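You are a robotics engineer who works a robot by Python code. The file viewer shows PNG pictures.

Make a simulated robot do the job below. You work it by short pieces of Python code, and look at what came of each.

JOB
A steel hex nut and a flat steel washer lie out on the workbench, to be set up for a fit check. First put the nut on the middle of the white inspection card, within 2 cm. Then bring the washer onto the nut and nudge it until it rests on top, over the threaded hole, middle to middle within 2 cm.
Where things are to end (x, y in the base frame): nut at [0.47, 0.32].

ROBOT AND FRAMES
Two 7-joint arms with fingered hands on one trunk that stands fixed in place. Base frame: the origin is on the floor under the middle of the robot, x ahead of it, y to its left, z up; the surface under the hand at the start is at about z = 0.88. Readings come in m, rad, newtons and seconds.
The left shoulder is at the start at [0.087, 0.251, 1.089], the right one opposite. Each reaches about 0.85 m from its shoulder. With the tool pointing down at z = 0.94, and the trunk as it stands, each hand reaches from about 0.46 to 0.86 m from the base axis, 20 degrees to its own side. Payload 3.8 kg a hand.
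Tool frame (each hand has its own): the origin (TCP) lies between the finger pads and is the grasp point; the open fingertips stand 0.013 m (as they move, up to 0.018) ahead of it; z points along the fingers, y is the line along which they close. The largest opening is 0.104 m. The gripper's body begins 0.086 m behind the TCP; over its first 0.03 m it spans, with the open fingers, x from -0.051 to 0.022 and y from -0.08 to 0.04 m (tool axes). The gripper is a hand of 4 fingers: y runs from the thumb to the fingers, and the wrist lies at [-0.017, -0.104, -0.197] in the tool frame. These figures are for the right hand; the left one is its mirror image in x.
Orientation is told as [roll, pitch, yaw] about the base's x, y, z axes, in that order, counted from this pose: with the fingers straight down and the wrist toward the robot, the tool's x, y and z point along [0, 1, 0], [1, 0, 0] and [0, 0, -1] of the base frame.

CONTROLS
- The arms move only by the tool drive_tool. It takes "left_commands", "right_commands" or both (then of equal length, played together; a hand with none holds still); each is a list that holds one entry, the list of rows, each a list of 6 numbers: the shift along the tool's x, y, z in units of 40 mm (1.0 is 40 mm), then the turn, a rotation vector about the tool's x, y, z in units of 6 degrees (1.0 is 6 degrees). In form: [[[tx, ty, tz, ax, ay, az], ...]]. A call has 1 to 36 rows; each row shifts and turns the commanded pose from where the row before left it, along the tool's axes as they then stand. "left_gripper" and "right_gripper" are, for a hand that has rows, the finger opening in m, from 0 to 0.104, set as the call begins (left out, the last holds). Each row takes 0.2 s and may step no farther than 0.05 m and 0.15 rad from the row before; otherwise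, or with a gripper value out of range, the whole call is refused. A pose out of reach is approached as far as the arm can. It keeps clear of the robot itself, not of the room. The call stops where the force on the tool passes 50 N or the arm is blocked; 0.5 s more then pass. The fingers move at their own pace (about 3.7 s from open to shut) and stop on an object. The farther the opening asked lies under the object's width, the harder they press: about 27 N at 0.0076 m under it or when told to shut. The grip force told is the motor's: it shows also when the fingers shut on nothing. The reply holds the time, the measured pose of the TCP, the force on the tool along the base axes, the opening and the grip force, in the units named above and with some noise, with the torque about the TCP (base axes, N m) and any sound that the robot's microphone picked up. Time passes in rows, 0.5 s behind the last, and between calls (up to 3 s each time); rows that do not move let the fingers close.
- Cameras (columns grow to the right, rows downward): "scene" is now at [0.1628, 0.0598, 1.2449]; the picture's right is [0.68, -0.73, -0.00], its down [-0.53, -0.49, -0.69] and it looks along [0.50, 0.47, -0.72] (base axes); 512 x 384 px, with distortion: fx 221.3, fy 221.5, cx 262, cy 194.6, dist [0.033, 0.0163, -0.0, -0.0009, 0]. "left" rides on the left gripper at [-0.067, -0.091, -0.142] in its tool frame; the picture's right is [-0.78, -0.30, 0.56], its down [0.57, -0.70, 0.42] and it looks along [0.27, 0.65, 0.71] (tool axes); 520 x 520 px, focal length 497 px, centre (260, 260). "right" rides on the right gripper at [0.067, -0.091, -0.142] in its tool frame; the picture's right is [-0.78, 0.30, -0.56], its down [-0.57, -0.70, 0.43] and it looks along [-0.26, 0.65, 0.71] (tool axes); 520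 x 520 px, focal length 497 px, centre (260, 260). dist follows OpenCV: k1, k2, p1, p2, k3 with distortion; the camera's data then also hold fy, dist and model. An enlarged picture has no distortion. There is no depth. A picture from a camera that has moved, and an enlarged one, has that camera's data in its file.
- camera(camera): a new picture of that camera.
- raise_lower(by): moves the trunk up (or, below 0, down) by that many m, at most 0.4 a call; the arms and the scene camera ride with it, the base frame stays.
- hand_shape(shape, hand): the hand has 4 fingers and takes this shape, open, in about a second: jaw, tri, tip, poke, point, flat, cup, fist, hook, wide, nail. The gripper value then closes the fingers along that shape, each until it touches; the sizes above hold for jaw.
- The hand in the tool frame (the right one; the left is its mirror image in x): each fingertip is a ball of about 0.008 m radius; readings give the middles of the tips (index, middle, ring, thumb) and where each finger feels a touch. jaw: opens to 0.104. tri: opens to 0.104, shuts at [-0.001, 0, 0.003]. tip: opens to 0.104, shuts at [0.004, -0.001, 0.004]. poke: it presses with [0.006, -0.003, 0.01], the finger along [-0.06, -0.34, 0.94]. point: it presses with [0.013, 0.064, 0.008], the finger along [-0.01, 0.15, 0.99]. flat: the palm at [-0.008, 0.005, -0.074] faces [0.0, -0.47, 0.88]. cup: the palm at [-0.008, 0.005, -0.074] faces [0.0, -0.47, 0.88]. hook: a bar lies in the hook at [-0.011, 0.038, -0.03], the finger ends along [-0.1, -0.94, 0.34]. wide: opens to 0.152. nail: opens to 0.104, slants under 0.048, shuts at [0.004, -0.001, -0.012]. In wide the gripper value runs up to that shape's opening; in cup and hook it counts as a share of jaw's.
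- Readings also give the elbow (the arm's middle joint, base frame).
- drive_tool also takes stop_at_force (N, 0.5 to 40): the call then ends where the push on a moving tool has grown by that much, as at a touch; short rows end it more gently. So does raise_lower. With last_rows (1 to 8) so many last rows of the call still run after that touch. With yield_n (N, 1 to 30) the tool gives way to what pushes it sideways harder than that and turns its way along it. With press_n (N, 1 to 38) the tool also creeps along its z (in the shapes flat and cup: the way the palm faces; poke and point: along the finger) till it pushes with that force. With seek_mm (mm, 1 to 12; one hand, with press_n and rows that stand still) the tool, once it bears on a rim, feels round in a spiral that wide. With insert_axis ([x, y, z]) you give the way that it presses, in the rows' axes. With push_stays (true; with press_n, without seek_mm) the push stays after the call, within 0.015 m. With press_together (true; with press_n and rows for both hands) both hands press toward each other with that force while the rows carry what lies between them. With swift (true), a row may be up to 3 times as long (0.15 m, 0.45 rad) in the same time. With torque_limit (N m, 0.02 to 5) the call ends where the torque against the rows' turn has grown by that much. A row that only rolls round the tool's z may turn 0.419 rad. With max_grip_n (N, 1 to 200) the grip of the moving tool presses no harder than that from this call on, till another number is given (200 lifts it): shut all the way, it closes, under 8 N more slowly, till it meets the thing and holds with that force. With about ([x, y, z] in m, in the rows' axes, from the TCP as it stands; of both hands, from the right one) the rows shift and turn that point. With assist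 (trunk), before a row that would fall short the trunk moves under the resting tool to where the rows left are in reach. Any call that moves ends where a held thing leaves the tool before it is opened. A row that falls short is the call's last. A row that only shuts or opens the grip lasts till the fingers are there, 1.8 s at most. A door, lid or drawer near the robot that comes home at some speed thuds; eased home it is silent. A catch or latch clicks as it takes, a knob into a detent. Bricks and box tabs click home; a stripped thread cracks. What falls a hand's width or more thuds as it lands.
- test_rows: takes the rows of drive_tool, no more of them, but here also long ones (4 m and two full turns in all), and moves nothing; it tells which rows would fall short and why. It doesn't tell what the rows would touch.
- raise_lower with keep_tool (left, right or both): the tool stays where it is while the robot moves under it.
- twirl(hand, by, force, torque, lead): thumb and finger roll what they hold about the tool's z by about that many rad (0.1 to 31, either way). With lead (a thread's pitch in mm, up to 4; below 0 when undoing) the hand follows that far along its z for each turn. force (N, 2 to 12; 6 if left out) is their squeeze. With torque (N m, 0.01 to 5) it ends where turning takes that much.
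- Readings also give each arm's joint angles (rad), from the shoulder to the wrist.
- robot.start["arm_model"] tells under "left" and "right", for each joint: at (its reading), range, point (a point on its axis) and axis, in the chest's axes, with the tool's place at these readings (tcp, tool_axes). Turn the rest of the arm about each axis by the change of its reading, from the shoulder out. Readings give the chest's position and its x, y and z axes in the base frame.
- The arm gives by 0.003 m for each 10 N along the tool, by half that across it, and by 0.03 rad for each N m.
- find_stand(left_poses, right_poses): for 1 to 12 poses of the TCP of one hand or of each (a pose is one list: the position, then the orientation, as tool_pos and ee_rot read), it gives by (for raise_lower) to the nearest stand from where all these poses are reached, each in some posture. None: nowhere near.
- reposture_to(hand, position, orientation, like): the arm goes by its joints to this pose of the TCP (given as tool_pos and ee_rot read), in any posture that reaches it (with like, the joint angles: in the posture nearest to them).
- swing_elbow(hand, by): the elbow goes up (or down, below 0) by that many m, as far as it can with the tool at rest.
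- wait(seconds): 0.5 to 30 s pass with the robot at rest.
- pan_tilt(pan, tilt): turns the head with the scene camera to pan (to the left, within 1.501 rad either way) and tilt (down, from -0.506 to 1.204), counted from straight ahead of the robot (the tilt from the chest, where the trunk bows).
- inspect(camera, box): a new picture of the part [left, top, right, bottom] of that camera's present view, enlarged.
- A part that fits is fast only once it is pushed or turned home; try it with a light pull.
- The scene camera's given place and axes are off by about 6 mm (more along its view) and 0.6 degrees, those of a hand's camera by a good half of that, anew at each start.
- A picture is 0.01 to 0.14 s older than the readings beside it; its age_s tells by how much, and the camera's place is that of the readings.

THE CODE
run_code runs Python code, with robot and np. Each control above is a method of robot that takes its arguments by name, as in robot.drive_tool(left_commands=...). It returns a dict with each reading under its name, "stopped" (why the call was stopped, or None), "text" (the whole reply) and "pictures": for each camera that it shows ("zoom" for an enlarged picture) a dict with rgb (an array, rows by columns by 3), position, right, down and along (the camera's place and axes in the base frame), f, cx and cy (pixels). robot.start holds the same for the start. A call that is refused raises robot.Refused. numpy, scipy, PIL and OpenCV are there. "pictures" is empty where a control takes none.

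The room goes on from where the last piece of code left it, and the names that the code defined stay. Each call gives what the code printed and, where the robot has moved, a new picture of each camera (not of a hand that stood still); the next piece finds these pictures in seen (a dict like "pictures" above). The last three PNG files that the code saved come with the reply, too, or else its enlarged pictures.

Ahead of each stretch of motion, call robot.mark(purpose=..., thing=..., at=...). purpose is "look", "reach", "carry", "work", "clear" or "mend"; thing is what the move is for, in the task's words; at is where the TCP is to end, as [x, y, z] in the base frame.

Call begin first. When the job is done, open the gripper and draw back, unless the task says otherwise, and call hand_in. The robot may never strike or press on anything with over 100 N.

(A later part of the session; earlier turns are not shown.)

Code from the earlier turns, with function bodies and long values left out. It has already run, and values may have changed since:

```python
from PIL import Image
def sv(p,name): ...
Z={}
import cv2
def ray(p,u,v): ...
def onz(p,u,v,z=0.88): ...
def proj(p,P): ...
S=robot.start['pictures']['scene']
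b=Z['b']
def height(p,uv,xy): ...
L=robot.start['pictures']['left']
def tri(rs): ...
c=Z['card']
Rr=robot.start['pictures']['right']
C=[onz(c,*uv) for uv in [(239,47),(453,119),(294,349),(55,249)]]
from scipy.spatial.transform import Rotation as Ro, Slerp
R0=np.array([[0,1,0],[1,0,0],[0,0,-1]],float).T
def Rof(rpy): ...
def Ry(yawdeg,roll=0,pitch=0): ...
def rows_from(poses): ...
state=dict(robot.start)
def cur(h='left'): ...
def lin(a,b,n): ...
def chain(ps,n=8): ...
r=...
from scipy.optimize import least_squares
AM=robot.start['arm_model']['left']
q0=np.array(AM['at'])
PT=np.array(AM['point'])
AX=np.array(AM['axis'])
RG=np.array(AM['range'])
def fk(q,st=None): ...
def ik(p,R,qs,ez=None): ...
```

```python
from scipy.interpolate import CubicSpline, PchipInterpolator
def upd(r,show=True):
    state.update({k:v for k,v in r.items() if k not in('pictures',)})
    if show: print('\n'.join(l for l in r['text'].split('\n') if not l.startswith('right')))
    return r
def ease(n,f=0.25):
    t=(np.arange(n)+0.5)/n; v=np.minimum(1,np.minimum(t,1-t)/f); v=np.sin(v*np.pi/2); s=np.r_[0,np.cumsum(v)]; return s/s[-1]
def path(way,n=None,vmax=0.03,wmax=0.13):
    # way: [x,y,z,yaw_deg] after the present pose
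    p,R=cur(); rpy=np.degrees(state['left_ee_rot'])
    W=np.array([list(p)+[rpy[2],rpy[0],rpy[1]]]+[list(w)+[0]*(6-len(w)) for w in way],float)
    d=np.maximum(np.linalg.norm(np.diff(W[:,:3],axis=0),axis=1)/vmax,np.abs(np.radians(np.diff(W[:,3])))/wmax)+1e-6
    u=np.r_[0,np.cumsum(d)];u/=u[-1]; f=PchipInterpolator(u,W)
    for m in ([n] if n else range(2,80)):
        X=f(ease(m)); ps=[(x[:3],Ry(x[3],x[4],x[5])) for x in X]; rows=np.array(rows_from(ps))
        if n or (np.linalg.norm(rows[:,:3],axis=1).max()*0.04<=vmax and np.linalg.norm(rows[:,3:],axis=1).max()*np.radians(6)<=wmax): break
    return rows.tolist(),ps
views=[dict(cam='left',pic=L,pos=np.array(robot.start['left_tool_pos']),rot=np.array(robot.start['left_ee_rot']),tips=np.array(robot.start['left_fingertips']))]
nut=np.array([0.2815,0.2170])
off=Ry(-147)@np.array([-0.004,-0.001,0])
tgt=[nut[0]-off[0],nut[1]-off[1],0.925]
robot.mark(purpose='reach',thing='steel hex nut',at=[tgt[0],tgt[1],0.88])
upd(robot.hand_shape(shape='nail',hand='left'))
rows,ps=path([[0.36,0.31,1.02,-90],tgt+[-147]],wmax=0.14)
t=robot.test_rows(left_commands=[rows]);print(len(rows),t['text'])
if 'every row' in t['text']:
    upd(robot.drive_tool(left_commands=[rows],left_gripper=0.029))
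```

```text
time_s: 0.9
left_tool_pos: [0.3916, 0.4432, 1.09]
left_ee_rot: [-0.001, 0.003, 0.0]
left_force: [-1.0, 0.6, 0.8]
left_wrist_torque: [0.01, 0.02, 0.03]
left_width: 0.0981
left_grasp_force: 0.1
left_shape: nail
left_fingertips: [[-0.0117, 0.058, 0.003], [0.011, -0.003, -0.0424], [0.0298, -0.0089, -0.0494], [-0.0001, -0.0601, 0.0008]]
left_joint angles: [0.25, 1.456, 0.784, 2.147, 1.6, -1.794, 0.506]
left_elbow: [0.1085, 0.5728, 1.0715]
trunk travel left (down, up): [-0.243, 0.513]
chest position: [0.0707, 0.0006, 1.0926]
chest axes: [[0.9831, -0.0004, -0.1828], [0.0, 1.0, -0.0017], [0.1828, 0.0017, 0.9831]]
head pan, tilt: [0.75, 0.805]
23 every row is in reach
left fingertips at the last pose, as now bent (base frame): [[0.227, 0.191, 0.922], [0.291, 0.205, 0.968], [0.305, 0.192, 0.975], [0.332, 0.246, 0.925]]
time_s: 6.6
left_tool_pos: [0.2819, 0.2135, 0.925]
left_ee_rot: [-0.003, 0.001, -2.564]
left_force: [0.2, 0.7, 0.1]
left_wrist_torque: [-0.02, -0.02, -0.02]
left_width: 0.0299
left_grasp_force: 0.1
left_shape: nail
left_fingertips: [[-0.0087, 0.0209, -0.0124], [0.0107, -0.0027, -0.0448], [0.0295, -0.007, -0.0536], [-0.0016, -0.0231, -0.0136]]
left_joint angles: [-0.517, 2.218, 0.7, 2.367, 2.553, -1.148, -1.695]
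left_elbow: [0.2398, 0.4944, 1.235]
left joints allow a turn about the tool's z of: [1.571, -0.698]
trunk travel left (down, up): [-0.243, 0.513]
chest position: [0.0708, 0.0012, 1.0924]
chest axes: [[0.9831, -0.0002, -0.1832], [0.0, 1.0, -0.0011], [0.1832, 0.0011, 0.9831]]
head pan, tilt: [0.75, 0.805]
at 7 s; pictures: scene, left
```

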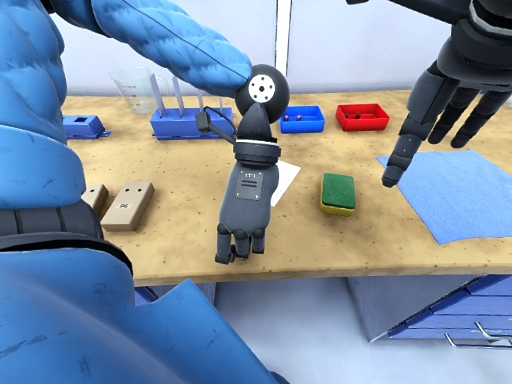

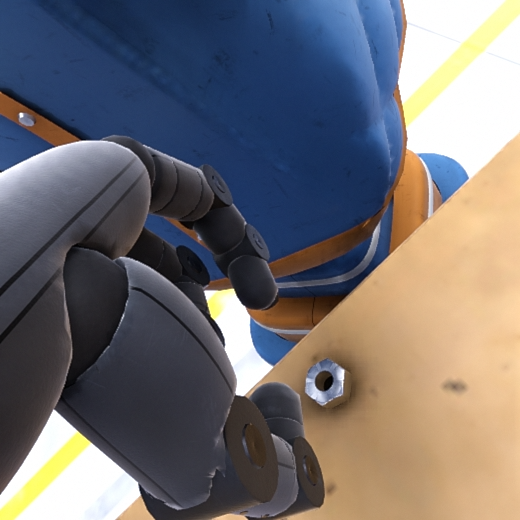

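```python
def keep(pic): views.append(dict(cam='left',pic=pic,pos=np.array(state['left_tool_pos']),rot=np.array(state['left_ee_rot']),tips=np.array(state['left_fingertips'])))
L1=seen['left'];keep(L1)
z=robot.inspect(camera='left',box=[283,338,373,428])['pictures']['zoom'];Z['nutL']=z;sv(z,'a.png')
z2=robot.inspect(camera='left',box=[190,240,410,460])['pictures']['zoom'];Z['tipsL']=z2
im=np.ascontiguousarray(z2['rgb']).astype(np.uint8).copy()
p,R=cur()
for i in (0,3):
    P=p+R@np.array(state['left_fingertips'][i]);uv=proj(z2,P);print(P,uv)
    cv2.circle(im,tuple(int(x) for x in uv),int(0.008*z2['f']/((P-z2['position'])@z2['along'])),(255,0,0),1)
Image.fromarray(im).save('b.png')
z3=robot.inspect(camera='scene',box=[200,220,280,280])['pictures']['zoom'];Z['tipsS']=z3
im=np.ascontiguousarray(z3['rgb']).astype(np.uint8).copy()
for i in (0,3):
    P=p+R@np.array(state['left_fingertips'][i]);uv=proj(z3,P)
    cv2.circle(im,tuple(int(x) for x in uv),int(0.008*z3['f']/((P-z3['position'])@z3['along'])),(255,0,0),1)
Image.fromarray(im).save('c.png')
for zz in (0.883,0.888,0.893,0.898): print(onz(L1,324,381,zz),onz(Z['nut2'],251,171,zz))
print(tri([ray(L1,324,381),ray(Z['nut2'],251,171)]))
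```

```text
[0.25965006 0.20933912 0.93740514] [131.68805127 103.6732195 ]
[0.30038997 0.22741163 0.93862783] [178.81728338 380.46427827]
[0.28079371 0.21574747 0.883     ] [0.28393299 0.2210201  0.883     ]
[0.28193074 0.21851335 0.888     ] [0.28225942 0.21879268 0.888     ]
[0.28306777 0.22127923 0.893     ] [0.28058585 0.21656527 0.893     ]
[0.2842048  0.22404511 0.898     ] [0.27891228 0.21433786 0.898     ]
(array([0.2820746 , 0.21866933, 0.88835329]), [np.float64(7.450794370208188e-05), np.float64(7.45079437021639e-05)])
at 7 s; pictures: a.png, b.png, c.png
```

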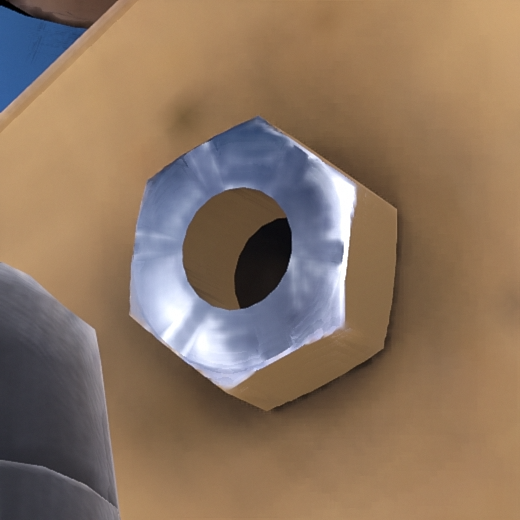

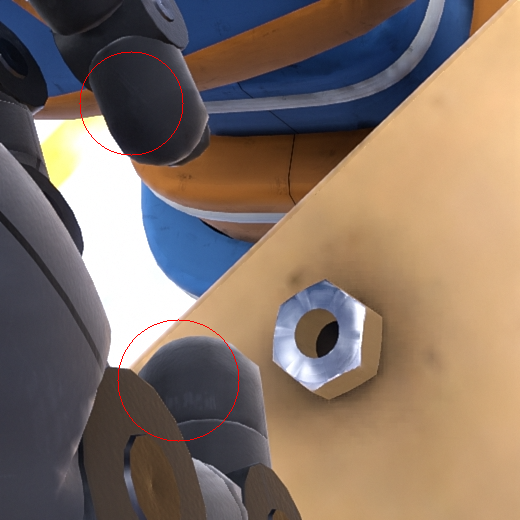

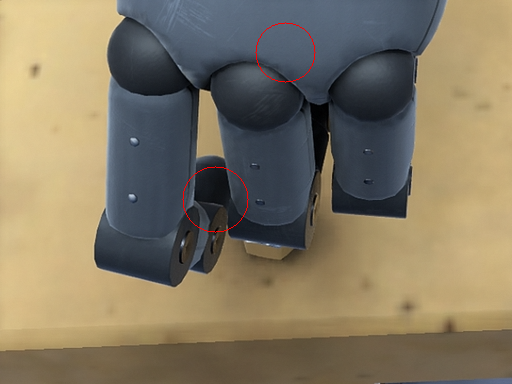

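```python
def fixL(pic):
    q=dict(pic); q['position']=np.array(pic['position'])-0.0032*np.array(pic['right'])-0.0018*np.array(pic['down']); return q
zl=fixL(Z['nutL'])
V=np.array([onz(zl,*uv,z=0.8885) for uv in [(259,117),(355,184),(343,327),(228,391),(130,316),(146,181)]])
cc=V.mean(0);print(cc,np.degrees(np.arctan2(*(V-cc)[:,1::-1].T))%60,np.linalg.norm(V-cc,axis=1))
nut=np.array([0.2805,0.2148]);yaw=-143
off=Ry(yaw)@np.array([-0.005,-0.001,0])
tgt=[nut[0]-off[0],nut[1]-off[1],0.884]
robot.mark(purpose='reach',thing='steel hex nut',at=[tgt[0],tgt[1],0.878])
rows,ps=path([[tgt[0],tgt[1],0.90,yaw],tgt+[yaw]],vmax=0.008)
r=upd(robot.drive_tool(left_commands=[rows],stop_at_force=4))
if not r['stopped']:
    r=upd(robot.drive_tool(left_commands=[[[0]*6]*4],press_n=3))
```

```text
[0.28059064 0.21538669 0.8885    ] [59.80915046  1.80777925  0.30335615  1.50090459  1.05811565  0.88977062] [0.00966396 0.00958295 0.00968182 0.00966618 0.00970089 0.00976229]
time_s: 8.7
left_tool_pos: [0.2829, 0.2091, 0.8842]
left_ee_rot: [0.003, -0.004, -2.504]
left_force: [0.5, 0.0, -0.5]
left_wrist_torque: [0.01, -0.01, 0.0]
left_width: 0.0299
left_grasp_force: 0.1
left_shape: nail
left_fingertips: [[-0.0087, 0.0209, -0.0124], [0.0107, -0.0027, -0.0448], [0.0295, -0.007, -0.0536], [-0.0016, -0.0231, -0.0136]]
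left_joint angles: [-0.611, 2.227, 0.642, 2.382, 2.459, -1.012, -1.676]
left_elbow: [0.2545, 0.494, 1.2219]
left joints allow a turn about the tool's z of: [1.571, -0.524]
trunk travel left (down, up): [-0.243, 0.513]
chest position: [0.0709, 0.0013, 1.0924]
chest axes: [[0.9831, -0.0002, -0.1833], [0.0, 1.0, -0.0012], [0.1833, 0.0011, 0.9831]]
head pan, tilt: [0.75, 0.805]
time_s: 9.8
left_tool_pos: [0.2829, 0.2088, 0.8807]
left_ee_rot: [0.003, -0.004, -2.504]
left_force: [0.6, 0.5, -0.7]
left_mean force: [-0.03, -0.33, -0.01]
left_wrist_torque: [0.03, 0.02, 0.02]
left_width: 0.0299
left_grasp_force: 0.1
left_shape: nail
left_fingertips: [[-0.0087, 0.0209, -0.0124], [0.0107, -0.0027, -0.0448], [0.0295, -0.007, -0.0536], [-0.0016, -0.0231, -0.0136]]
left_joint angles: [-0.62, 2.231, 0.639, 2.382, 2.452, -1.002, -1.677]
left_elbow: [0.2534, 0.4933, 1.218]
left joints allow a turn about the tool's z of: [1.571, -0.524]
trunk travel left (down, up): [-0.243, 0.513]
chest position: [0.0708, 0.0012, 1.0924]
chest axes: [[0.9831, -0.0002, -0.1832], [0.0, 1.0, -0.0011], [0.1832, 0.0011, 0.9831]]
head pan, tilt: [0.75, 0.805]
at 10 s; pictures: scene, left
```

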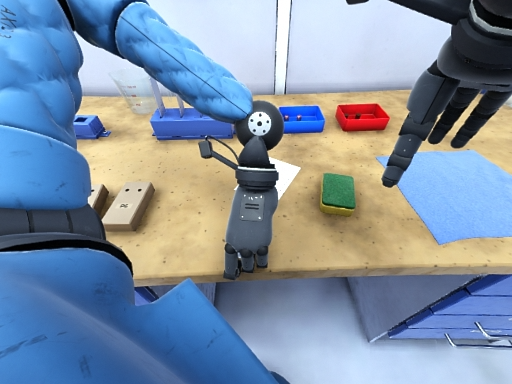

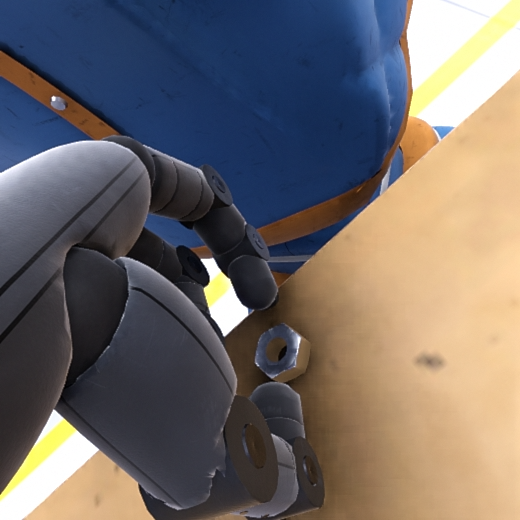

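```python
L2=seen['left'];keep(L2)
z=robot.inspect(camera='left',box=[200,270,360,430])['pictures']['zoom'];Z['nutL2']=z;sv(z,'a.png')
p,R=cur()
X=tri([ray(fixL(L2),277,350),ray(fixL(L1),324,381)]);print(X,R.T@(X[0]-p))
for zz in (0.885,0.887,0.889,0.891):
    P=onz(fixL(L2),277,350,zz);print(P,R.T@(P-p))
```

```text
(array([0.27734194, 0.20843317, 0.87665033]), [np.float64(0.00036849732895899716), np.float64(0.00036849732895900925)]) [-0.00302594  0.0046682   0.00405932]
[0.27910486 0.21448539 0.885     ] [-0.00681456 -0.00031758 -0.00432177]
[0.27961638 0.21592893 0.887     ] [-0.00766398 -0.00157989 -0.00632939]
[0.28012791 0.21737247 0.889     ] [-0.0085134  -0.00284219 -0.00833701]
[0.28063944 0.21881602 0.891     ] [-0.00936282 -0.0041045  -0.01034464]
at 10 s; pictures: a.png
```

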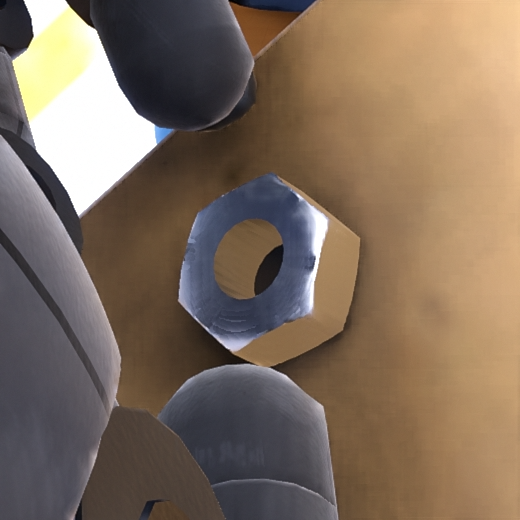

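```python
for zz in (0.878,0.883,0.888):
    for pic,uvs in ((Z['nutL'],[(259,117),(355,184),(343,327),(228,391),(130,316),(146,181)]),(Z['nutL2'],[(274,173),(328,219),(314,315),(233,353),(179,299),(198,211)])):
        V=np.array([onz(fixL(pic),*uv,z=zz) for uv in uvs]);cc=V.mean(0);print(zz,cc.round(4),np.linalg.norm(V-cc,axis=1).mean())
r=upd(robot.drive_tool(left_commands=[[[-0.02,0,0,0,0,0]]*2+[[0]*6]*8],press_n=3))
```

```text
0.878 [0.2782 0.2096 0.878 ] 0.010239426774945421
0.878 [0.2774 0.2098 0.878 ] 0.01045279585262173
0.883 [0.2793 0.2124 0.883 ] 0.00997129503258792
0.883 [0.2786 0.2134 0.883 ] 0.010095207578878647
0.888 [0.2805 0.2151 0.888 ] 0.009703163290230389
0.888 [0.2799 0.217  0.888 ] 0.00973761930513557
time_s: 12.2
left_tool_pos: [0.2832, 0.2097, 0.8755]
left_ee_rot: [0.002, -0.006, -2.502]
left_force: [-0.5, 0.2, 3.4]
left_mean force: [-0.25, -0.22, 1.52]
left_wrist_torque: [0.03, 0.04, -0.01]
left_width: 0.0301
left_grasp_force: 0.1
left_shape: nail
left_fingertips: [[-0.0087, 0.0209, -0.0124], [0.0107, -0.0027, -0.0448], [0.0295, -0.007, -0.0536], [-0.0016, -0.0231, -0.0136]]
left_touch: [[-0.0119, 0.0169, -0.0052], -, -, -]
left_joint angles: [-0.635, 2.229, 0.63, 2.384, 2.436, -0.991, -1.681]
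left_elbow: [0.2569, 0.4935, 1.2156]
left joints allow a turn about the tool's z of: [1.571, -0.524]
trunk travel left (down, up): [-0.243, 0.513]
chest position: [0.0706, 0.0011, 1.0925]
chest axes: [[0.9831, -0.0002, -0.183], [0.0, 1.0, -0.001], [0.183, 0.001, 0.9831]]
head pan, tilt: [0.75, 0.805]
at 12 s; pictures: scene, left
```

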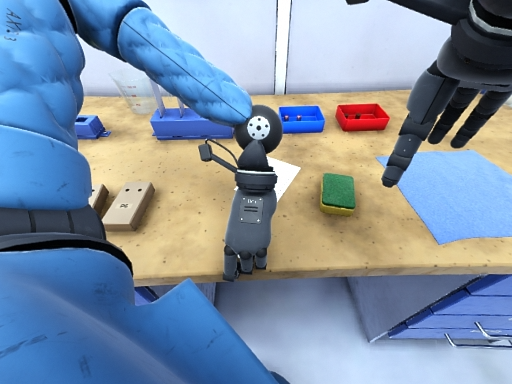

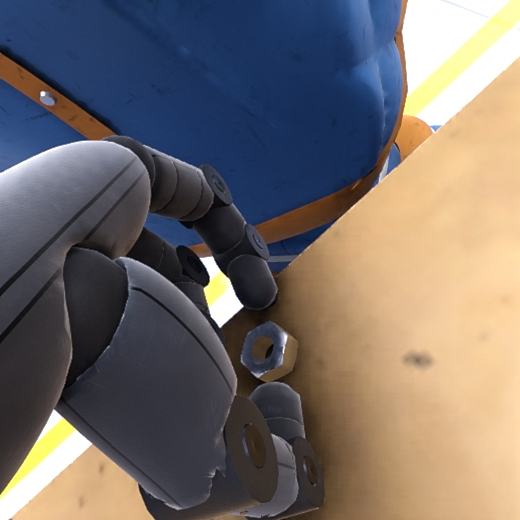

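```python
L3=seen['left'];keep(L3)
p,R=cur();P=onz(fixL(L3),263,348,0.8887);print(P,R.T@(P-p))
r=upd(robot.drive_tool(left_commands=[[[0]*6]*5],left_gripper=0.0,press_n=3,max_grip_n=5))
z=robot.inspect(camera='left',box=[190,270,350,430])['pictures']['zoom'];sv(z,'a.png')
```

```text
[0.27869882 0.21499753 0.8887    ] [-0.00691062  0.00052873 -0.01321091]
time_s: 14.6
left_tool_pos: [0.2836, 0.2097, 0.8752]
left_ee_rot: [0.003, -0.004, -2.504]
left_force: [0.4, 0.1, 1.8]
left_mean force: [-0.13, 0.33, 2.68]
left_wrist_torque: [-0.01, 0.0, -0.02]
left_width: 0.0129
left_grasp_force: 4.9
left_shape: nail
left_fingertips: [[-0.0078, 0.0113, -0.0124], [0.0104, -0.003, -0.0542], [0.0299, -0.0055, -0.0618], [-0.0003, -0.0163, -0.014]]
left_touch: [[-0.0061, 0.0056, -0.0107], -, -, [-0.003, -0.0096, -0.0114]]
left_joint angles: [-0.635, 2.229, 0.63, 2.384, 2.435, -0.99, -1.679]
left_elbow: [0.2569, 0.4935, 1.2156]
left joints allow a turn about the tool's z of: [1.571, -0.524]
trunk travel left (down, up): [-0.243, 0.513]
chest position: [0.0707, 0.0012, 1.0924]
chest axes: [[0.9831, -0.0002, -0.1831], [0.0, 1.0, -0.0011], [0.1831, 0.0011, 0.9831]]
head pan, tilt: [0.75, 0.805]
at 15 s; pictures: scene, left, a.png
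```

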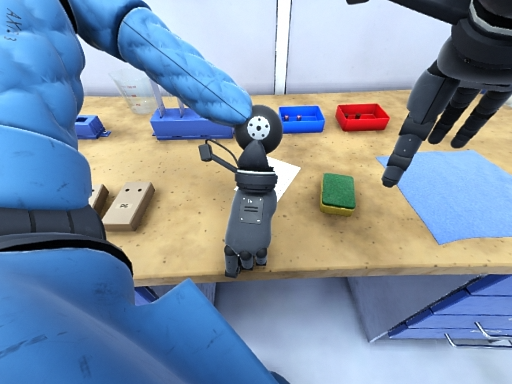

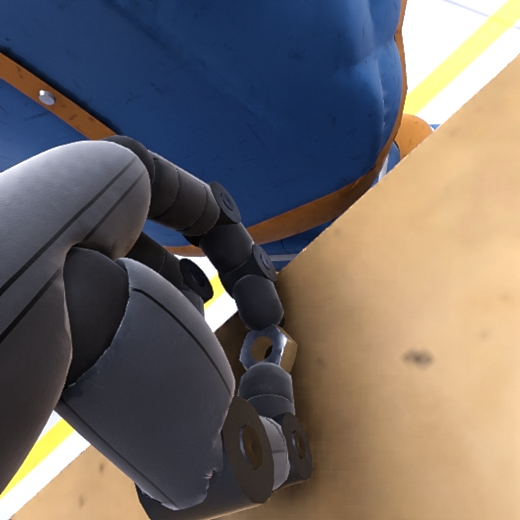

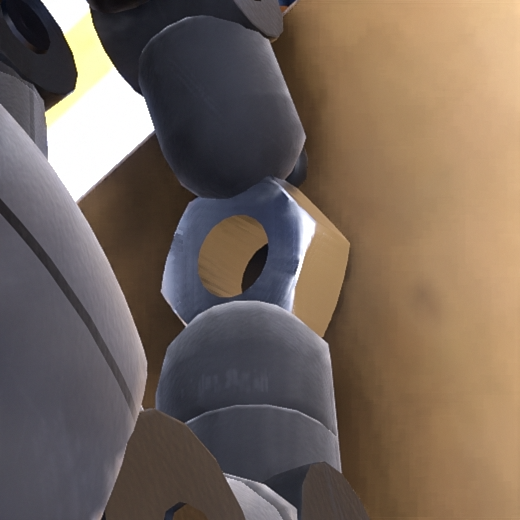

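```python
yaw=-35;goal=np.array([0.47,0.32])
off=Ry(yaw)@np.array([-0.0055,-0.002,0])
tgt=[goal[0]-off[0],goal[1]-off[1],0.888]
robot.mark(purpose='carry',thing='steel hex nut',at=[tgt[0],tgt[1],0.876])
p,R=cur();save=dict(state)
lift=[[0,0,-0.1,0,0,0]]+[[0,0,-0.2,0,0,0]]*3
state['left_tool_pos']=p+R@np.array([0,0,-0.028])
rows,ps=path([[0.32,0.23,0.93,-122],[tgt[0]-0.015,tgt[1]-0.009,0.925,yaw-7],tgt+[yaw]],vmax=0.02)
state.update(save);rows=lift+rows
t=robot.test_rows(left_commands=[rows]);print(len(rows),t['text'])
if 'every row' in t['text']:
    r=upd(robot.drive_tool(left_commands=[rows]))
    z=robot.inspect(camera='scene',box=[225,148,311,212])['pictures']['zoom'];sv(z,'a.png')
```

```text
26 every row is in reach
left fingertips at the last pose, as now bent (base frame): [[0.477, 0.312, 0.9], [0.476, 0.336, 0.943], [0.484, 0.353, 0.95], [0.458, 0.335, 0.902]]
time_s: 20.1
left_tool_pos: [0.4721, 0.3274, 0.8875]
left_ee_rot: [0.006, -0.004, -0.61]
left_force: [0.2, -0.2, -0.1]
left_wrist_torque: [-0.02, 0.0, -0.01]
left_width: 0.0125
left_grasp_force: 5.3
left_shape: nail
left_fingertips: [[-0.0078, 0.0113, -0.0124], [0.0104, -0.003, -0.0542], [0.0293, -0.0052, -0.0634], [-0.0007, -0.0173, -0.0132]]
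left_touch: [[-0.0061, 0.0064, -0.0102], -, -, [-0.002, -0.0093, -0.0121]]
left_joint angles: [-0.145, 2.25, -0.065, 2.192, 1.974, -0.218, -0.068]
left_elbow: [0.1791, 0.5033, 1.2726]
left joints allow a turn about the tool's z of: [3.316, -0.175]
trunk travel left (down, up): [-0.243, 0.513]
chest position: [0.0707, 0.0017, 1.0926]
chest axes: [[0.9831, -0.0003, -0.183], [0.0, 1.0, -0.0016], [0.183, 0.0016, 0.9831]]
head pan, tilt: [0.75, 0.805]
at 20 s; pictures: scene, left, a.png
```

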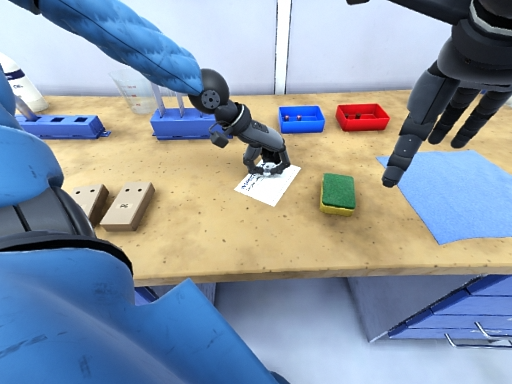

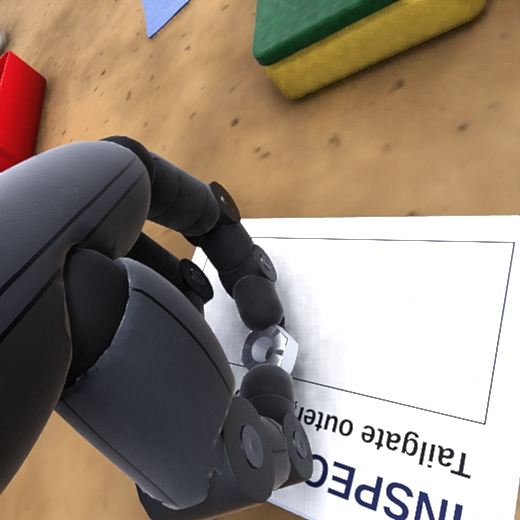

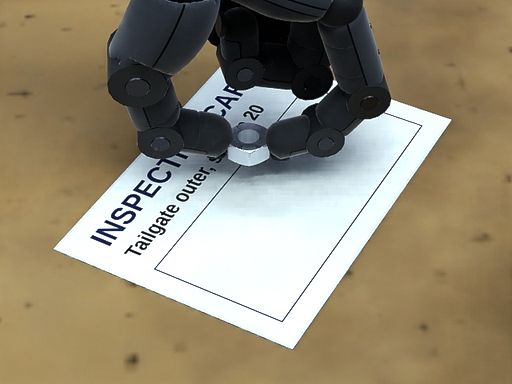

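```python
L4=seen['left'];keep(L4);Z['hold']=z
p,R=cur();Pn=p+R@np.array([-0.0055,-0.002,-0.0135]);print(Pn,proj(z,Pn),onz(z,249,134,Pn[2]),onz(fixL(L4),263,348,Pn[2]))
rows,ps=path([[tgt[0],tgt[1],0.880,yaw],[tgt[0],tgt[1],0.8745,yaw]],vmax=0.002)
r=upd(robot.drive_tool(left_commands=[rows],stop_at_force=2))
z=robot.inspect(camera='scene',box=[245,160,293,196])['pictures']['zoom'];sv(z,'a.png')
```

```text
[0.46721945 0.32400221 0.90095865] [257.29426057 143.43910834] [0.46924637 0.33032316 0.90095865] [0.46661005 0.32229575 0.90095865]
time_s: 22.7
left_tool_pos: [0.4756, 0.3203, 0.8757]
left_ee_rot: [-0.004, -0.001, -0.609]
left_force: [-0.4, -0.6, 1.0]
left_wrist_torque: [0.05, -0.02, 0.0]
left_width: 0.011
left_grasp_force: 4.8
left_shape: nail
left_fingertips: [[-0.0078, 0.0113, -0.0124], [0.0104, -0.003, -0.0542], [0.0293, -0.0052, -0.0634], [-0.0007, -0.0173, -0.0132]]
left_touch: [[-0.0055, 0.0057, -0.01], -, -, [-0.0025, -0.0098, -0.012]]
left_joint angles: [-0.209, 2.272, -0.044, 2.18, 1.96, -0.176, -0.044]
left_elbow: [0.1928, 0.4993, 1.2685]
left joints allow a turn about the tool's z of: [3.316, -0.175]
trunk travel left (down, up): [-0.243, 0.513]
chest position: [0.0707, 0.0014, 1.0926]
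chest axes: [[0.9831, -0.0002, -0.183], [0.0, 1.0, -0.0013], [0.183, 0.0013, 0.9831]]
head pan, tilt: [0.75, 0.805]
stopped in row 10 (left hand): the force on the tool changed by as much as was asked; the commanded pose now lies on the row's line, as far along as the tool got
at 23 s; pictures: scene, left, a.png
```

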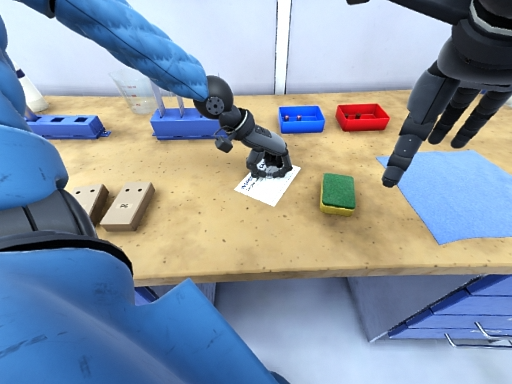

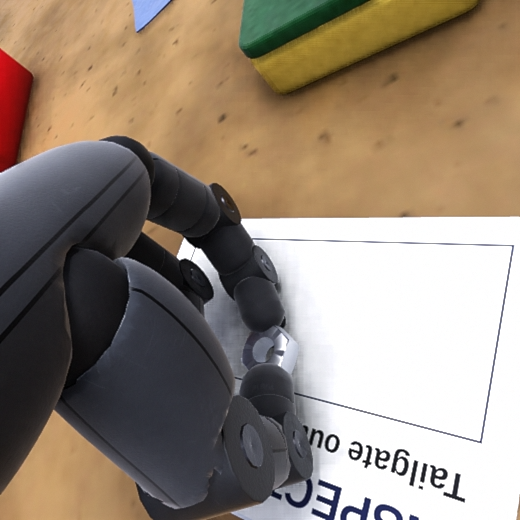

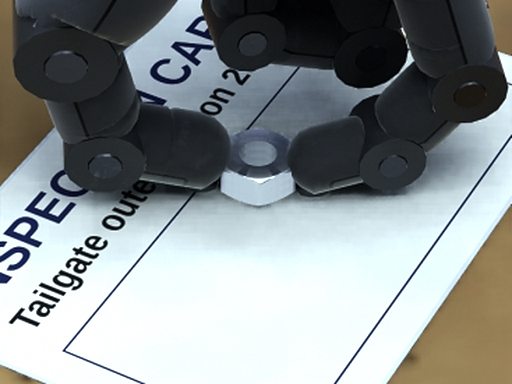

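```python
L5=seen['left'];keep(L5);Z['set']=z
print('bin',[onz(S,*uv).round(3) for uv in [(281,133),(323,131)]],height(S,(280.5,121),onz(S,281,133)))
hb=height(S,(280.5,121),onz(S,281,133))[2]
binc=np.array([onz(S,*uv,z=hb) for uv in [(280.5,121),(325,120),(319,105.5),(279,106.5)]]);print(binc)
def seg(a,b_,n=12): return np.linspace(a,b_,n)
obs={}
st=[]
for f_,r_ in (((0.520,0.551),(0.551,0.583)),((0.480,0.590),(0.5125,0.622)),((0.439,0.628),(0.471,0.661)),((0.401,0.667),(0.432,0.70))):
    for zz in np.linspace(0.94,1.042,12): st+=list(seg([*f_,zz],[*r_,zz],6))
obs['strips']=np.array(st)
rc=np.array([[0.527,0.520],[0.579,0.573],[0.422,0.723],[0.369,0.670]])
obs['rack']=np.array([[*x,zz] for i in range(4) for x in seg(rc[i-1],rc[i],25) for zz in (0.89,0.905,0.92,0.94)])
obs['bin']=np.array([[*x[:2],zz] for i in range(4) for x in seg(binc[i-1],binc[i],15) for zz in (0.89,hb)])
def dseg(P,a,b_):
    t=np.clip((P-a)@(b_-a)/((b_-a)@(b_-a)),0,1);return np.linalg.norm(P-a-t[:,None]*(b_-a),axis=1)
def clear(ps,elb=np.array([0.33,0.44,1.12])):
    out={}
    for k,O in obs.items():
        best={}
        for i,(p,R) in enumerate(ps):
            Q=(O-p)@R
            lo=np.array([-0.025,-0.069,-0.129]);hi=np.array([0.051,0.066,-0.003])
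            d=dict(hand=np.linalg.norm(np.maximum(0,np.maximum(lo-Q,Q-hi)),axis=1).min(),
              wrist=dseg(Q,np.array([0.017,-0.045,-0.118]),np.array([0.017,-0.104,-0.197])).min()-0.036,
              cam=np.linalg.norm(Q-[-0.067,-0.091,-0.142],axis=1).min()-0.025,
              fore=dseg(O,p+R@np.array([0.017,-0.104,-0.197]),elb).min()-0.04)
            for a_,v in d.items():
                if a_ not in best or v<best[a_][0]: best[a_]=(round(float(v),3),i)
        out[k]=best
    return out
wash=np.array([0.622,0.622])
p,R=cur();save=dict(state)
lift=[[0,0,-0.1,0,0,0]]+[[0,0,-0.25,0,0,0]]*3
for yw in (95,100,105,110):
    state['left_tool_pos']=p+R@np.array([0,0,-0.034])
    off=Ry(yw)@np.array([-0.005,-0.001,0]);tg=wash-off[:2]
    rows,ps=path([[0.52,0.33,0.965,5],[0.625,0.43,0.975,80],[0.637,0.54,0.965,yw-3],[tg[0]+0.006,tg[1]-0.005,0.93,yw]],vmax=0.03,wmax=0.14)
    ps2=lin(ps[-1],(np.r_[tg,0.875],Ry(yw)),2)
    state.update(save)
    print(yw,len(rows),clear(ps+ps2));print(robot.test_rows(left_commands=[(lift+rows+rows_from(ps2))[:36]])['text'])
```

```text
bin [array([0.649, 0.434, 0.88 ]), array([0.746, 0.346, 0.88 ])] [0.64642746 0.43734147 0.91937176]
[[0.64642746 0.43734147 0.91937176]
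 [0.74003349 0.34399292 0.91937176]
 [0.80865982 0.40980469 0.91937176]
 [0.71550812 0.5012686  0.91937176]]
95 30 {'strips': {'hand': (0.018, 33), 'wrist': (0.017, 33), 'cam': (0.123, 33), 'fore': (0.03, 33)}, 'rack': {'hand': (0.0, 28), 'wrist': (0.023, 33), 'cam': (0.116, 33), 'fore': (0.104, 33)}, 'bin': {'hand': (0.05, 24), 'wrist': (0.114, 33), 'cam': (0.082, 33), 'fore': (0.134, 33)}}
every row is in reach
left fingertips at the last pose, as now bent (base frame): [[0.622, 0.636, 0.889], [0.604, 0.62, 0.932], [0.586, 0.616, 0.94], [0.618, 0.607, 0.89]]
100 30 {'strips': {'hand': (0.021, 33), 'wrist': (0.022, 33), 'cam': (0.128, 33), 'fore': (0.033, 33)}, 'rack': {'hand': (0.0, 29), 'wrist': (0.024, 33), 'cam': (0.12, 33), 'fore': (0.106, 33)}, 'bin': {'hand': (0.05, 24), 'wrist': (0.111, 33), 'cam': (0.083, 33), 'fore': (0.131, 33)}}
every row is in reach
left fingertips at the last pose, as now bent (base frame): [[0.621, 0.636, 0.889], [0.605, 0.618, 0.932], [0.587, 0.613, 0.94], [0.619, 0.607, 0.89]]
105 29 {'strips': {'hand': (0.023, 32), 'wrist': (0.026, 32), 'cam': (0.132, 32), 'fore': (0.035, 32)}, 'rack': {'hand': (0.0, 31), 'wrist': (0.027, 32), 'cam': (0.124, 32), 'fore': (0.108, 32)}, 'bin': {'hand': (0.05, 23), 'wrist': (0.108, 32), 'cam': (0.085, 32), 'fore': (0.128, 32)}}
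every row is in reach
left fingertips at the last pose, as now bent (base frame): [[0.62, 0.636, 0.889], [0.605, 0.617, 0.932], [0.587, 0.61, 0.94], [0.62, 0.607, 0.89]]
110 29 {'strips': {'hand': (0.018, 23), 'wrist': (0.03, 32), 'cam': (0.137, 32), 'fore': (0.036, 32)}, 'rack': {'hand': (0.001, 32), 'wrist': (0.029, 32), 'cam': (0.129, 32), 'fore': (0.109, 32)}, 'bin': {'hand': (0.05, 24), 'wrist': (0.105, 32), 'cam': (0.088, 32), 'fore': (0.126, 32)}}
every row is in reach
left fingertips at the last pose, as now bent (base frame): [[0.619, 0.636, 0.889], [0.606, 0.616, 0.932], [0.588, 0.607, 0.94], [0.622, 0.607, 0.89]]
at 23 s; pictures: scene
```

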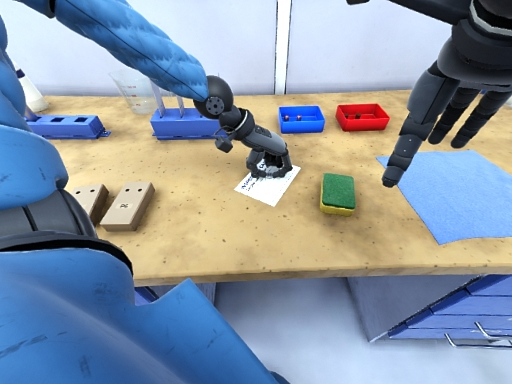

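```python
p,R=cur()
robot.mark(purpose='clear',thing='steel hex nut',at=[float(p[0]),float(p[1]),0.91])
r=upd(robot.drive_tool(left_commands=[[[0]*6]+lift],left_gripper=0.035),show=False)
print(state['left_tool_pos'],state['left_width'],state['left_grasp_force'],r['stopped'])
wash=np.array([0.620,0.616]);yw=104
off=Ry(yw)@np.array([-0.005,-0.001,0]);tg=wash-off[:2]
robot.mark(purpose='reach',thing='flat steel washer',at=[float(tg[0]),float(tg[1]),0.876])
rows,ps=path([[0.52,0.33,0.965,5],[0.625,0.43,0.975,80],[0.64,0.54,0.965,yw-3],[tg[0]+0.008,tg[1]-0.005,0.925,yw]],vmax=0.03,wmax=0.14)
t=robot.test_rows(left_commands=[rows]);print(len(rows),t['text'])
if 'every row' in t['text'] and state['left_width']>0.028:
    r=upd(robot.drive_tool(left_commands=[rows]))
    z=robot.inspect(camera='scene',box=[190,50,310,140])['pictures']['zoom'];sv(z,'a.png')
    Z['nutcard']=robot.inspect(camera='scene',box=[225,148,311,212])['pictures']['zoom'];sv(Z['nutcard'],'b.png')
```

```text
[0.475, 0.3216, 0.9102] 0.0354 0.1 None
29 every row is in reach
left fingertips at the last pose, as now bent (base frame): [[0.625, 0.636, 0.939], [0.612, 0.604, 0.973], [0.595, 0.596, 0.981], [0.629, 0.586, 0.94]]
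time_s: 31.6
left_tool_pos: [0.6217, 0.6111, 0.9274]
left_ee_rot: [0.001, -0.006, 1.812]
left_force: [0.1, 0.2, -0.3]
left_wrist_torque: [-0.02, -0.01, -0.01]
left_width: 0.0354
left_grasp_force: 0.1
left_shape: nail
left_fingertips: [[-0.0095, 0.0232, -0.0123], [0.0101, -0.0032, -0.0462], [0.0299, -0.0067, -0.0545], [-0.0015, -0.0259, -0.0127]]
left_joint angles: [-1.018, 2.426, 0.744, 0.782, 1.538, -1.511, 1.785]
left_elbow: [0.3337, 0.4481, 1.1609]
left joints allow a turn about the tool's z of: [2.269, -0.175]
trunk travel left (down, up): [-0.243, 0.513]
chest position: [0.0734, 0.0009, 1.0922]
chest axes: [[0.9829, -0.0003, -0.1841], [0.0, 1.0, -0.0016], [0.1841, 0.0016, 0.9829]]
head pan, tilt: [0.75, 0.805]
at 32 s; pictures: scene, left, a.png, b.png
```

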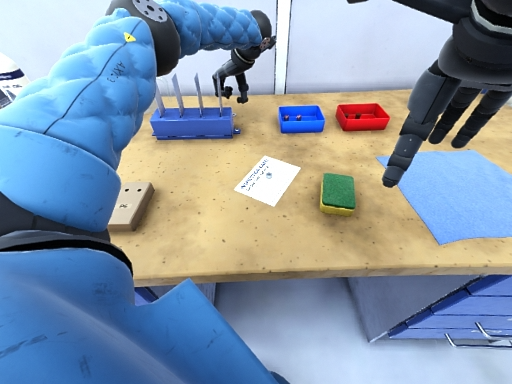

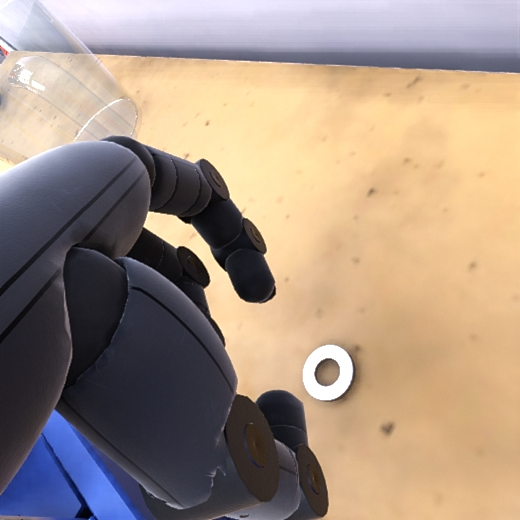

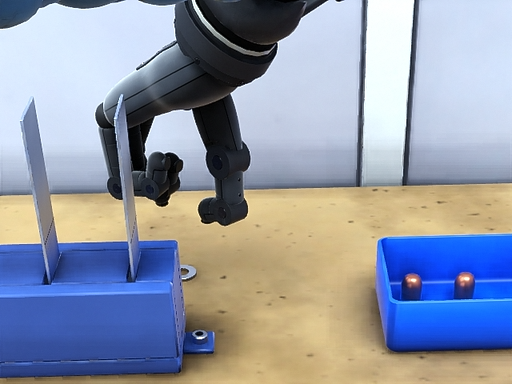

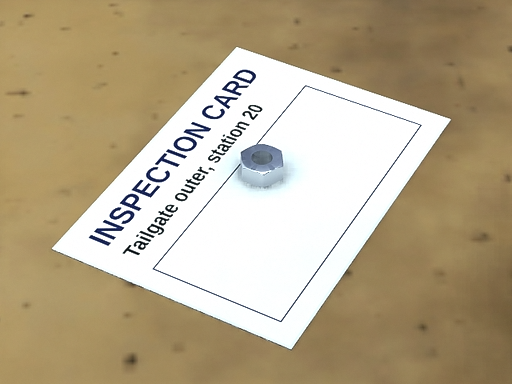

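```python
L6=seen['left'];keep(L6);Z['overW']=z
zw=robot.inspect(camera='left',box=[283,328,373,418])['pictures']['zoom'];Z['washL']=zw;sv(zw,'a.png')
im=np.asarray(L6['rgb']).astype(np.uint8)
m=np.zeros(im.shape[:2],np.uint8);m[335:410,298:365]=(im[335:410,298:365,2]>200)
cs,_=cv2.findContours(m,cv2.RETR_LIST,cv2.CHAIN_APPROX_NONE)
def circ(P):
    A_=np.c_[2*P[:,:2],np.ones(len(P))];s=np.linalg.lstsq(A_,(P[:,:2]**2).sum(1),rcond=None)[0];return s[:2],np.sqrt(s[2]+s[0]**2+s[1]**2)
p,R=cur()
for c_ in cs:
    if len(c_)>30:
        P=np.array([onz(fixL(L6),u+0.0,v+0.0,0.8832) for u,v in c_[:,0]]);cc,rr=circ(P);print(cc,2*rr,R.T@(np.r_[cc,0.8832]-p))
# rack top edge seen by the hand camera
print([onz(fixL(L6),*uv,z=0.94).round(3) for uv in [(55,413),(140,515),(42,437),(82,505)]])
zo=Z['overW']
print([proj(zo,p+R@np.array(t_)) for t_ in state['left_fingertips']])
print(onz(zo,185,271,0.8832))
```

```text
[0.62435556 0.61695995] 0.012677625200873342 [-0.00402269  0.00479068  0.04422554]
[0.62432936 0.61693392] 0.023403860282446776 [-0.00399103  0.00477166  0.04422546]
[array([0.522, 0.614, 0.94 ]), array([0.574, 0.567, 0.94 ]), array([0.515, 0.606, 0.94 ]), array([0.545, 0.575, 0.94 ])]
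[array([168.28283893, 195.47937504]), array([178.07030118, 165.55955017]), array([164.88318867, 164.17706571]), array([216.62731509, 212.80893635])]
[0.62501298 0.62432054 0.8832    ]
at 32 s; pictures: a.png
```

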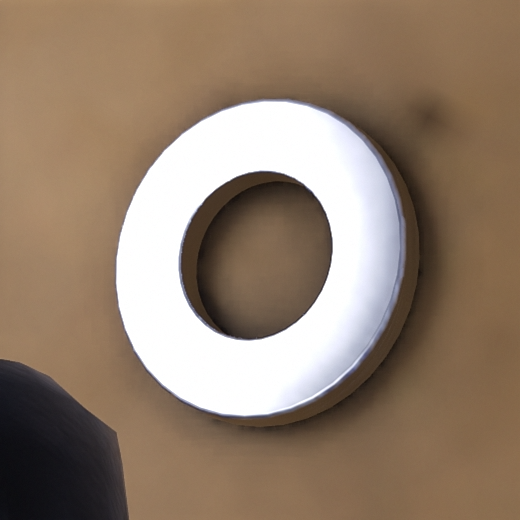

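```python
wash=np.array([0.6243,0.6178])
off=Ry(yw)@np.array([-0.0047,-0.001,0]);tg=wash-off[:2]
robot.mark(purpose='reach',thing='flat steel washer',at=[float(tg[0]),float(tg[1]),0.876])
rows,ps=path([[tg[0],tg[1],0.897,yw],[tg[0],tg[1],0.881,yw]],vmax=0.008)
t=robot.test_rows(left_commands=[rows]);print(len(rows),t['text'])
r=upd(robot.drive_tool(left_commands=[rows],stop_at_force=3))
L7=robot.camera(camera='left')['pictures']['left'];keep(L7)
zw=robot.inspect(camera='left',box=[200,270,360,430])['pictures']['zoom'];Z['washL2']=zw;sv(zw,'a.png')
z=robot.inspect(camera='scene',box=[190,50,310,140])['pictures']['zoom'];sv(z,'b.png')
```

```text
8 every row is in reach
left fingertips at the last pose, as now bent (base frame): [[0.623, 0.643, 0.893], [0.61, 0.611, 0.927], [0.592, 0.603, 0.935], [0.627, 0.592, 0.894]]
time_s: 34.1
left_tool_pos: [0.6202, 0.6151, 0.8802]
left_ee_rot: [0.003, -0.001, 1.823]
left_force: [-0.3, -0.8, 0.6]
left_wrist_torque: [0.0, 0.02, 0.05]
left_width: 0.0354
left_grasp_force: 0.2
left_shape: nail
left_fingertips: [[-0.0095, 0.0232, -0.0123], [0.0101, -0.0032, -0.0462], [0.0299, -0.0067, -0.0545], [-0.0015, -0.0259, -0.0127]]
left_joint angles: [-1.105, 2.419, 0.744, 0.77, 1.545, -1.44, 1.826]
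left_elbow: [0.3385, 0.4477, 1.1393]
left joints allow a turn about the tool's z of: [2.094, 0.0]
trunk travel left (down, up): [-0.243, 0.513]
chest position: [0.0735, 0.0009, 1.0922]
chest axes: [[0.9829, -0.0003, -0.1842], [0.0, 1.0, -0.0016], [0.1842, 0.0016, 0.9829]]
head pan, tilt: [0.75, 0.805]
at 34 s; pictures: scene, left, a.png, b.png
```

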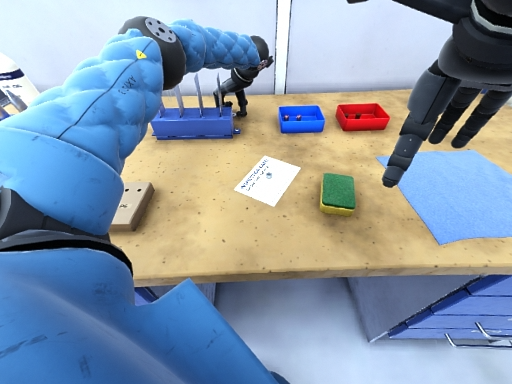

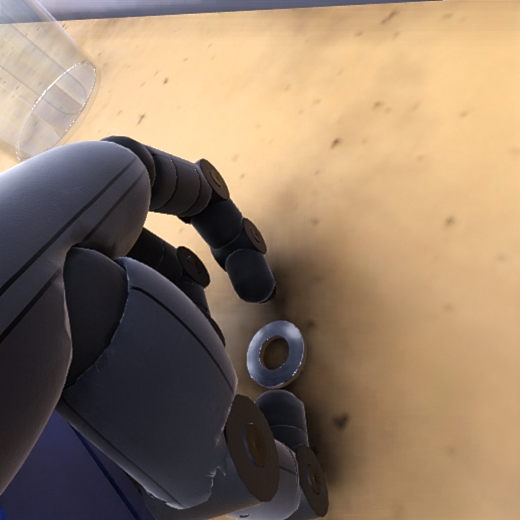

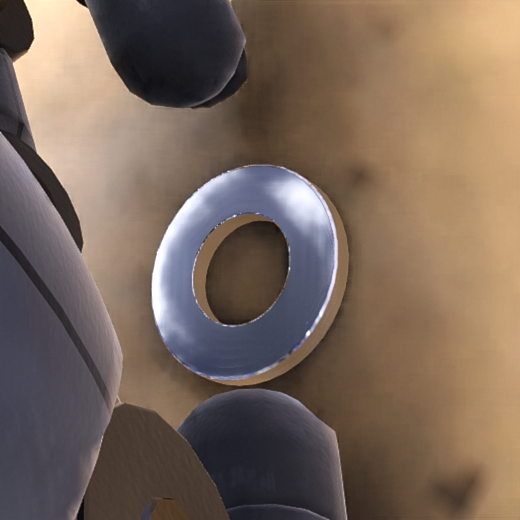

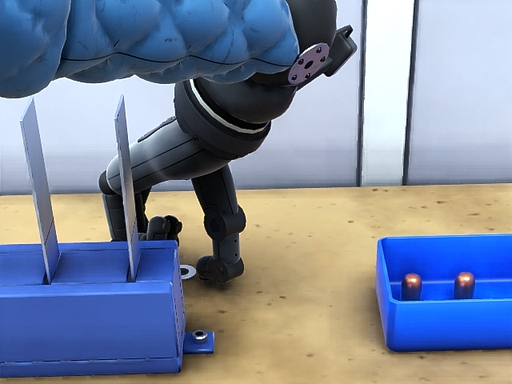

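```python
p,R=cur()
uvs=[(262,165),(300,176),(330,210),(338,255),(322,320),(275,368),(230,380),(180,362),(152,295),(165,235),(205,183)]
P=np.array([onz(fixL(zw),*uv,z=0.8832) for uv in uvs]);cc,rr=circ(P);e=R.T@(np.r_[cc,0.8832]-p);print(cc,2*rr,e)
d=e[:2]-np.array([-0.0048,-0.001]);print(d)
if np.abs(d).max()<0.004:
    r=upd(robot.drive_tool(left_commands=[[[d[0]/0.08,d[1]/0.08,0,0,0,0]]*2+[[0]*6]*9],press_n=3))
    zw=robot.inspect(camera='left',box=[190,270,350,430])['pictures']['zoom'];Z['washL3']=zw;sv(zw,'a.png')
```

```text
[0.62365095 0.6174361 ] 0.023866266927703852 [-0.00391571  0.00140405 -0.00301036]
[0.00088429 0.00240405]
time_s: 36.7
left_tool_pos: [0.619, 0.6181, 0.8762]
left_ee_rot: [0.001, -0.001, 1.823]
left_force: [-1.5, -0.3, 3.0]
left_mean force: [-0.42, -0.64, 2.42]
left_wrist_torque: [0.02, -0.03, 0.04]
left_width: 0.0354
left_grasp_force: 0.1
left_shape: nail
left_fingertips: [[-0.0095, 0.0232, -0.0123], [0.0101, -0.0032, -0.0462], [0.0299, -0.0067, -0.0545], [0.0003, -0.0263, -0.0127]]
left_touch: [[-0.0132, 0.0196, -0.0045], -, -, -]
left_joint angles: [-1.117, 2.417, 0.744, 0.763, 1.545, -1.429, 1.827]
left_elbow: [0.3429, 0.4485, 1.1396]
left joints allow a turn about the tool's z of: [2.094, 0.0]
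trunk travel left (down, up): [-0.243, 0.513]
chest position: [0.0731, 0.0006, 1.0922]
chest axes: [[0.983, -0.0002, -0.1839], [0.0, 1.0, -0.0012], [0.1839, 0.0012, 0.983]]
head pan, tilt: [0.75, 0.805]
at 37 s; pictures: scene, left, a.png
```

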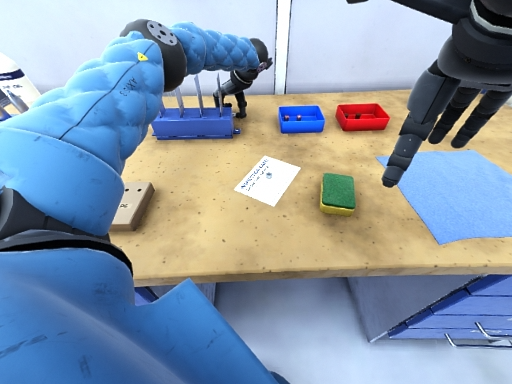

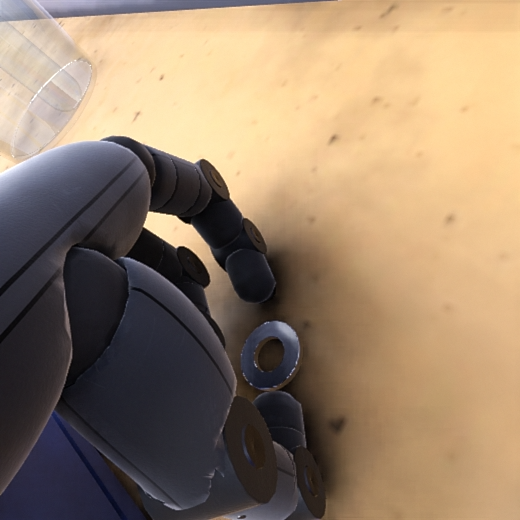

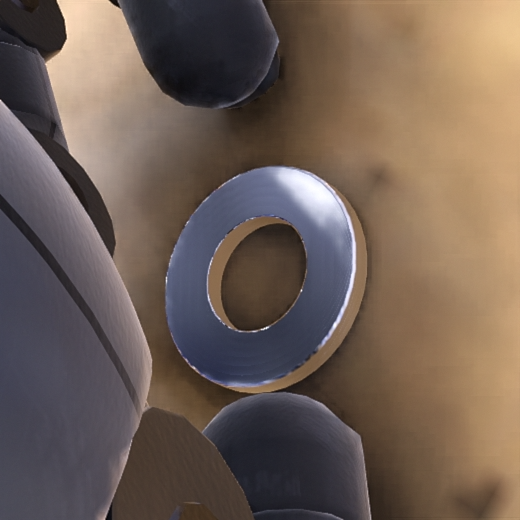

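```python
r=upd(robot.drive_tool(left_commands=[[[0]*6]*5],left_gripper=0.0,press_n=3,max_grip_n=5))
zw=robot.inspect(camera='left',box=[190,270,350,430])['pictures']['zoom'];Z['washL4']=zw;sv(zw,'a.png')
z=robot.inspect(camera='scene',box=[214,96,258,129])['pictures']['zoom'];sv(z,'b.png')
```

```text
time_s: 39.0
left_tool_pos: [0.6189, 0.6178, 0.8764]
left_ee_rot: [0.001, -0.001, 1.822]
left_force: [0.0, -0.3, 3.9]
left_mean force: [0.72, -0.56, 3.77]
left_wrist_torque: [0.01, 0.01, 0.03]
left_width: 0.0178
left_grasp_force: 4.8
left_shape: nail
left_fingertips: [[-0.0076, 0.0152, -0.0122], [0.0109, -0.003, -0.055], [0.0298, -0.0064, -0.0617], [-0.0011, -0.0195, -0.0129]]
left_touch: [[-0.0048, 0.0102, -0.0052], -, -, [-0.0037, -0.0134, -0.0049]]
left_joint angles: [-1.115, 2.416, 0.744, 0.766, 1.545, -1.429, 1.827]
left_elbow: [0.341, 0.4516, 1.1351]
left joints allow a turn about the tool's z of: [2.094, 0.0]
trunk travel left (down, up): [-0.243, 0.513]
chest position: [0.0732, 0.0005, 1.0922]
chest axes: [[0.9829, -0.0002, -0.1839], [0.0, 1.0, -0.0012], [0.1839, 0.0011, 0.9829]]
head pan, tilt: [0.75, 0.805]
at 39 s; pictures: scene, left, a.png, b.png
```

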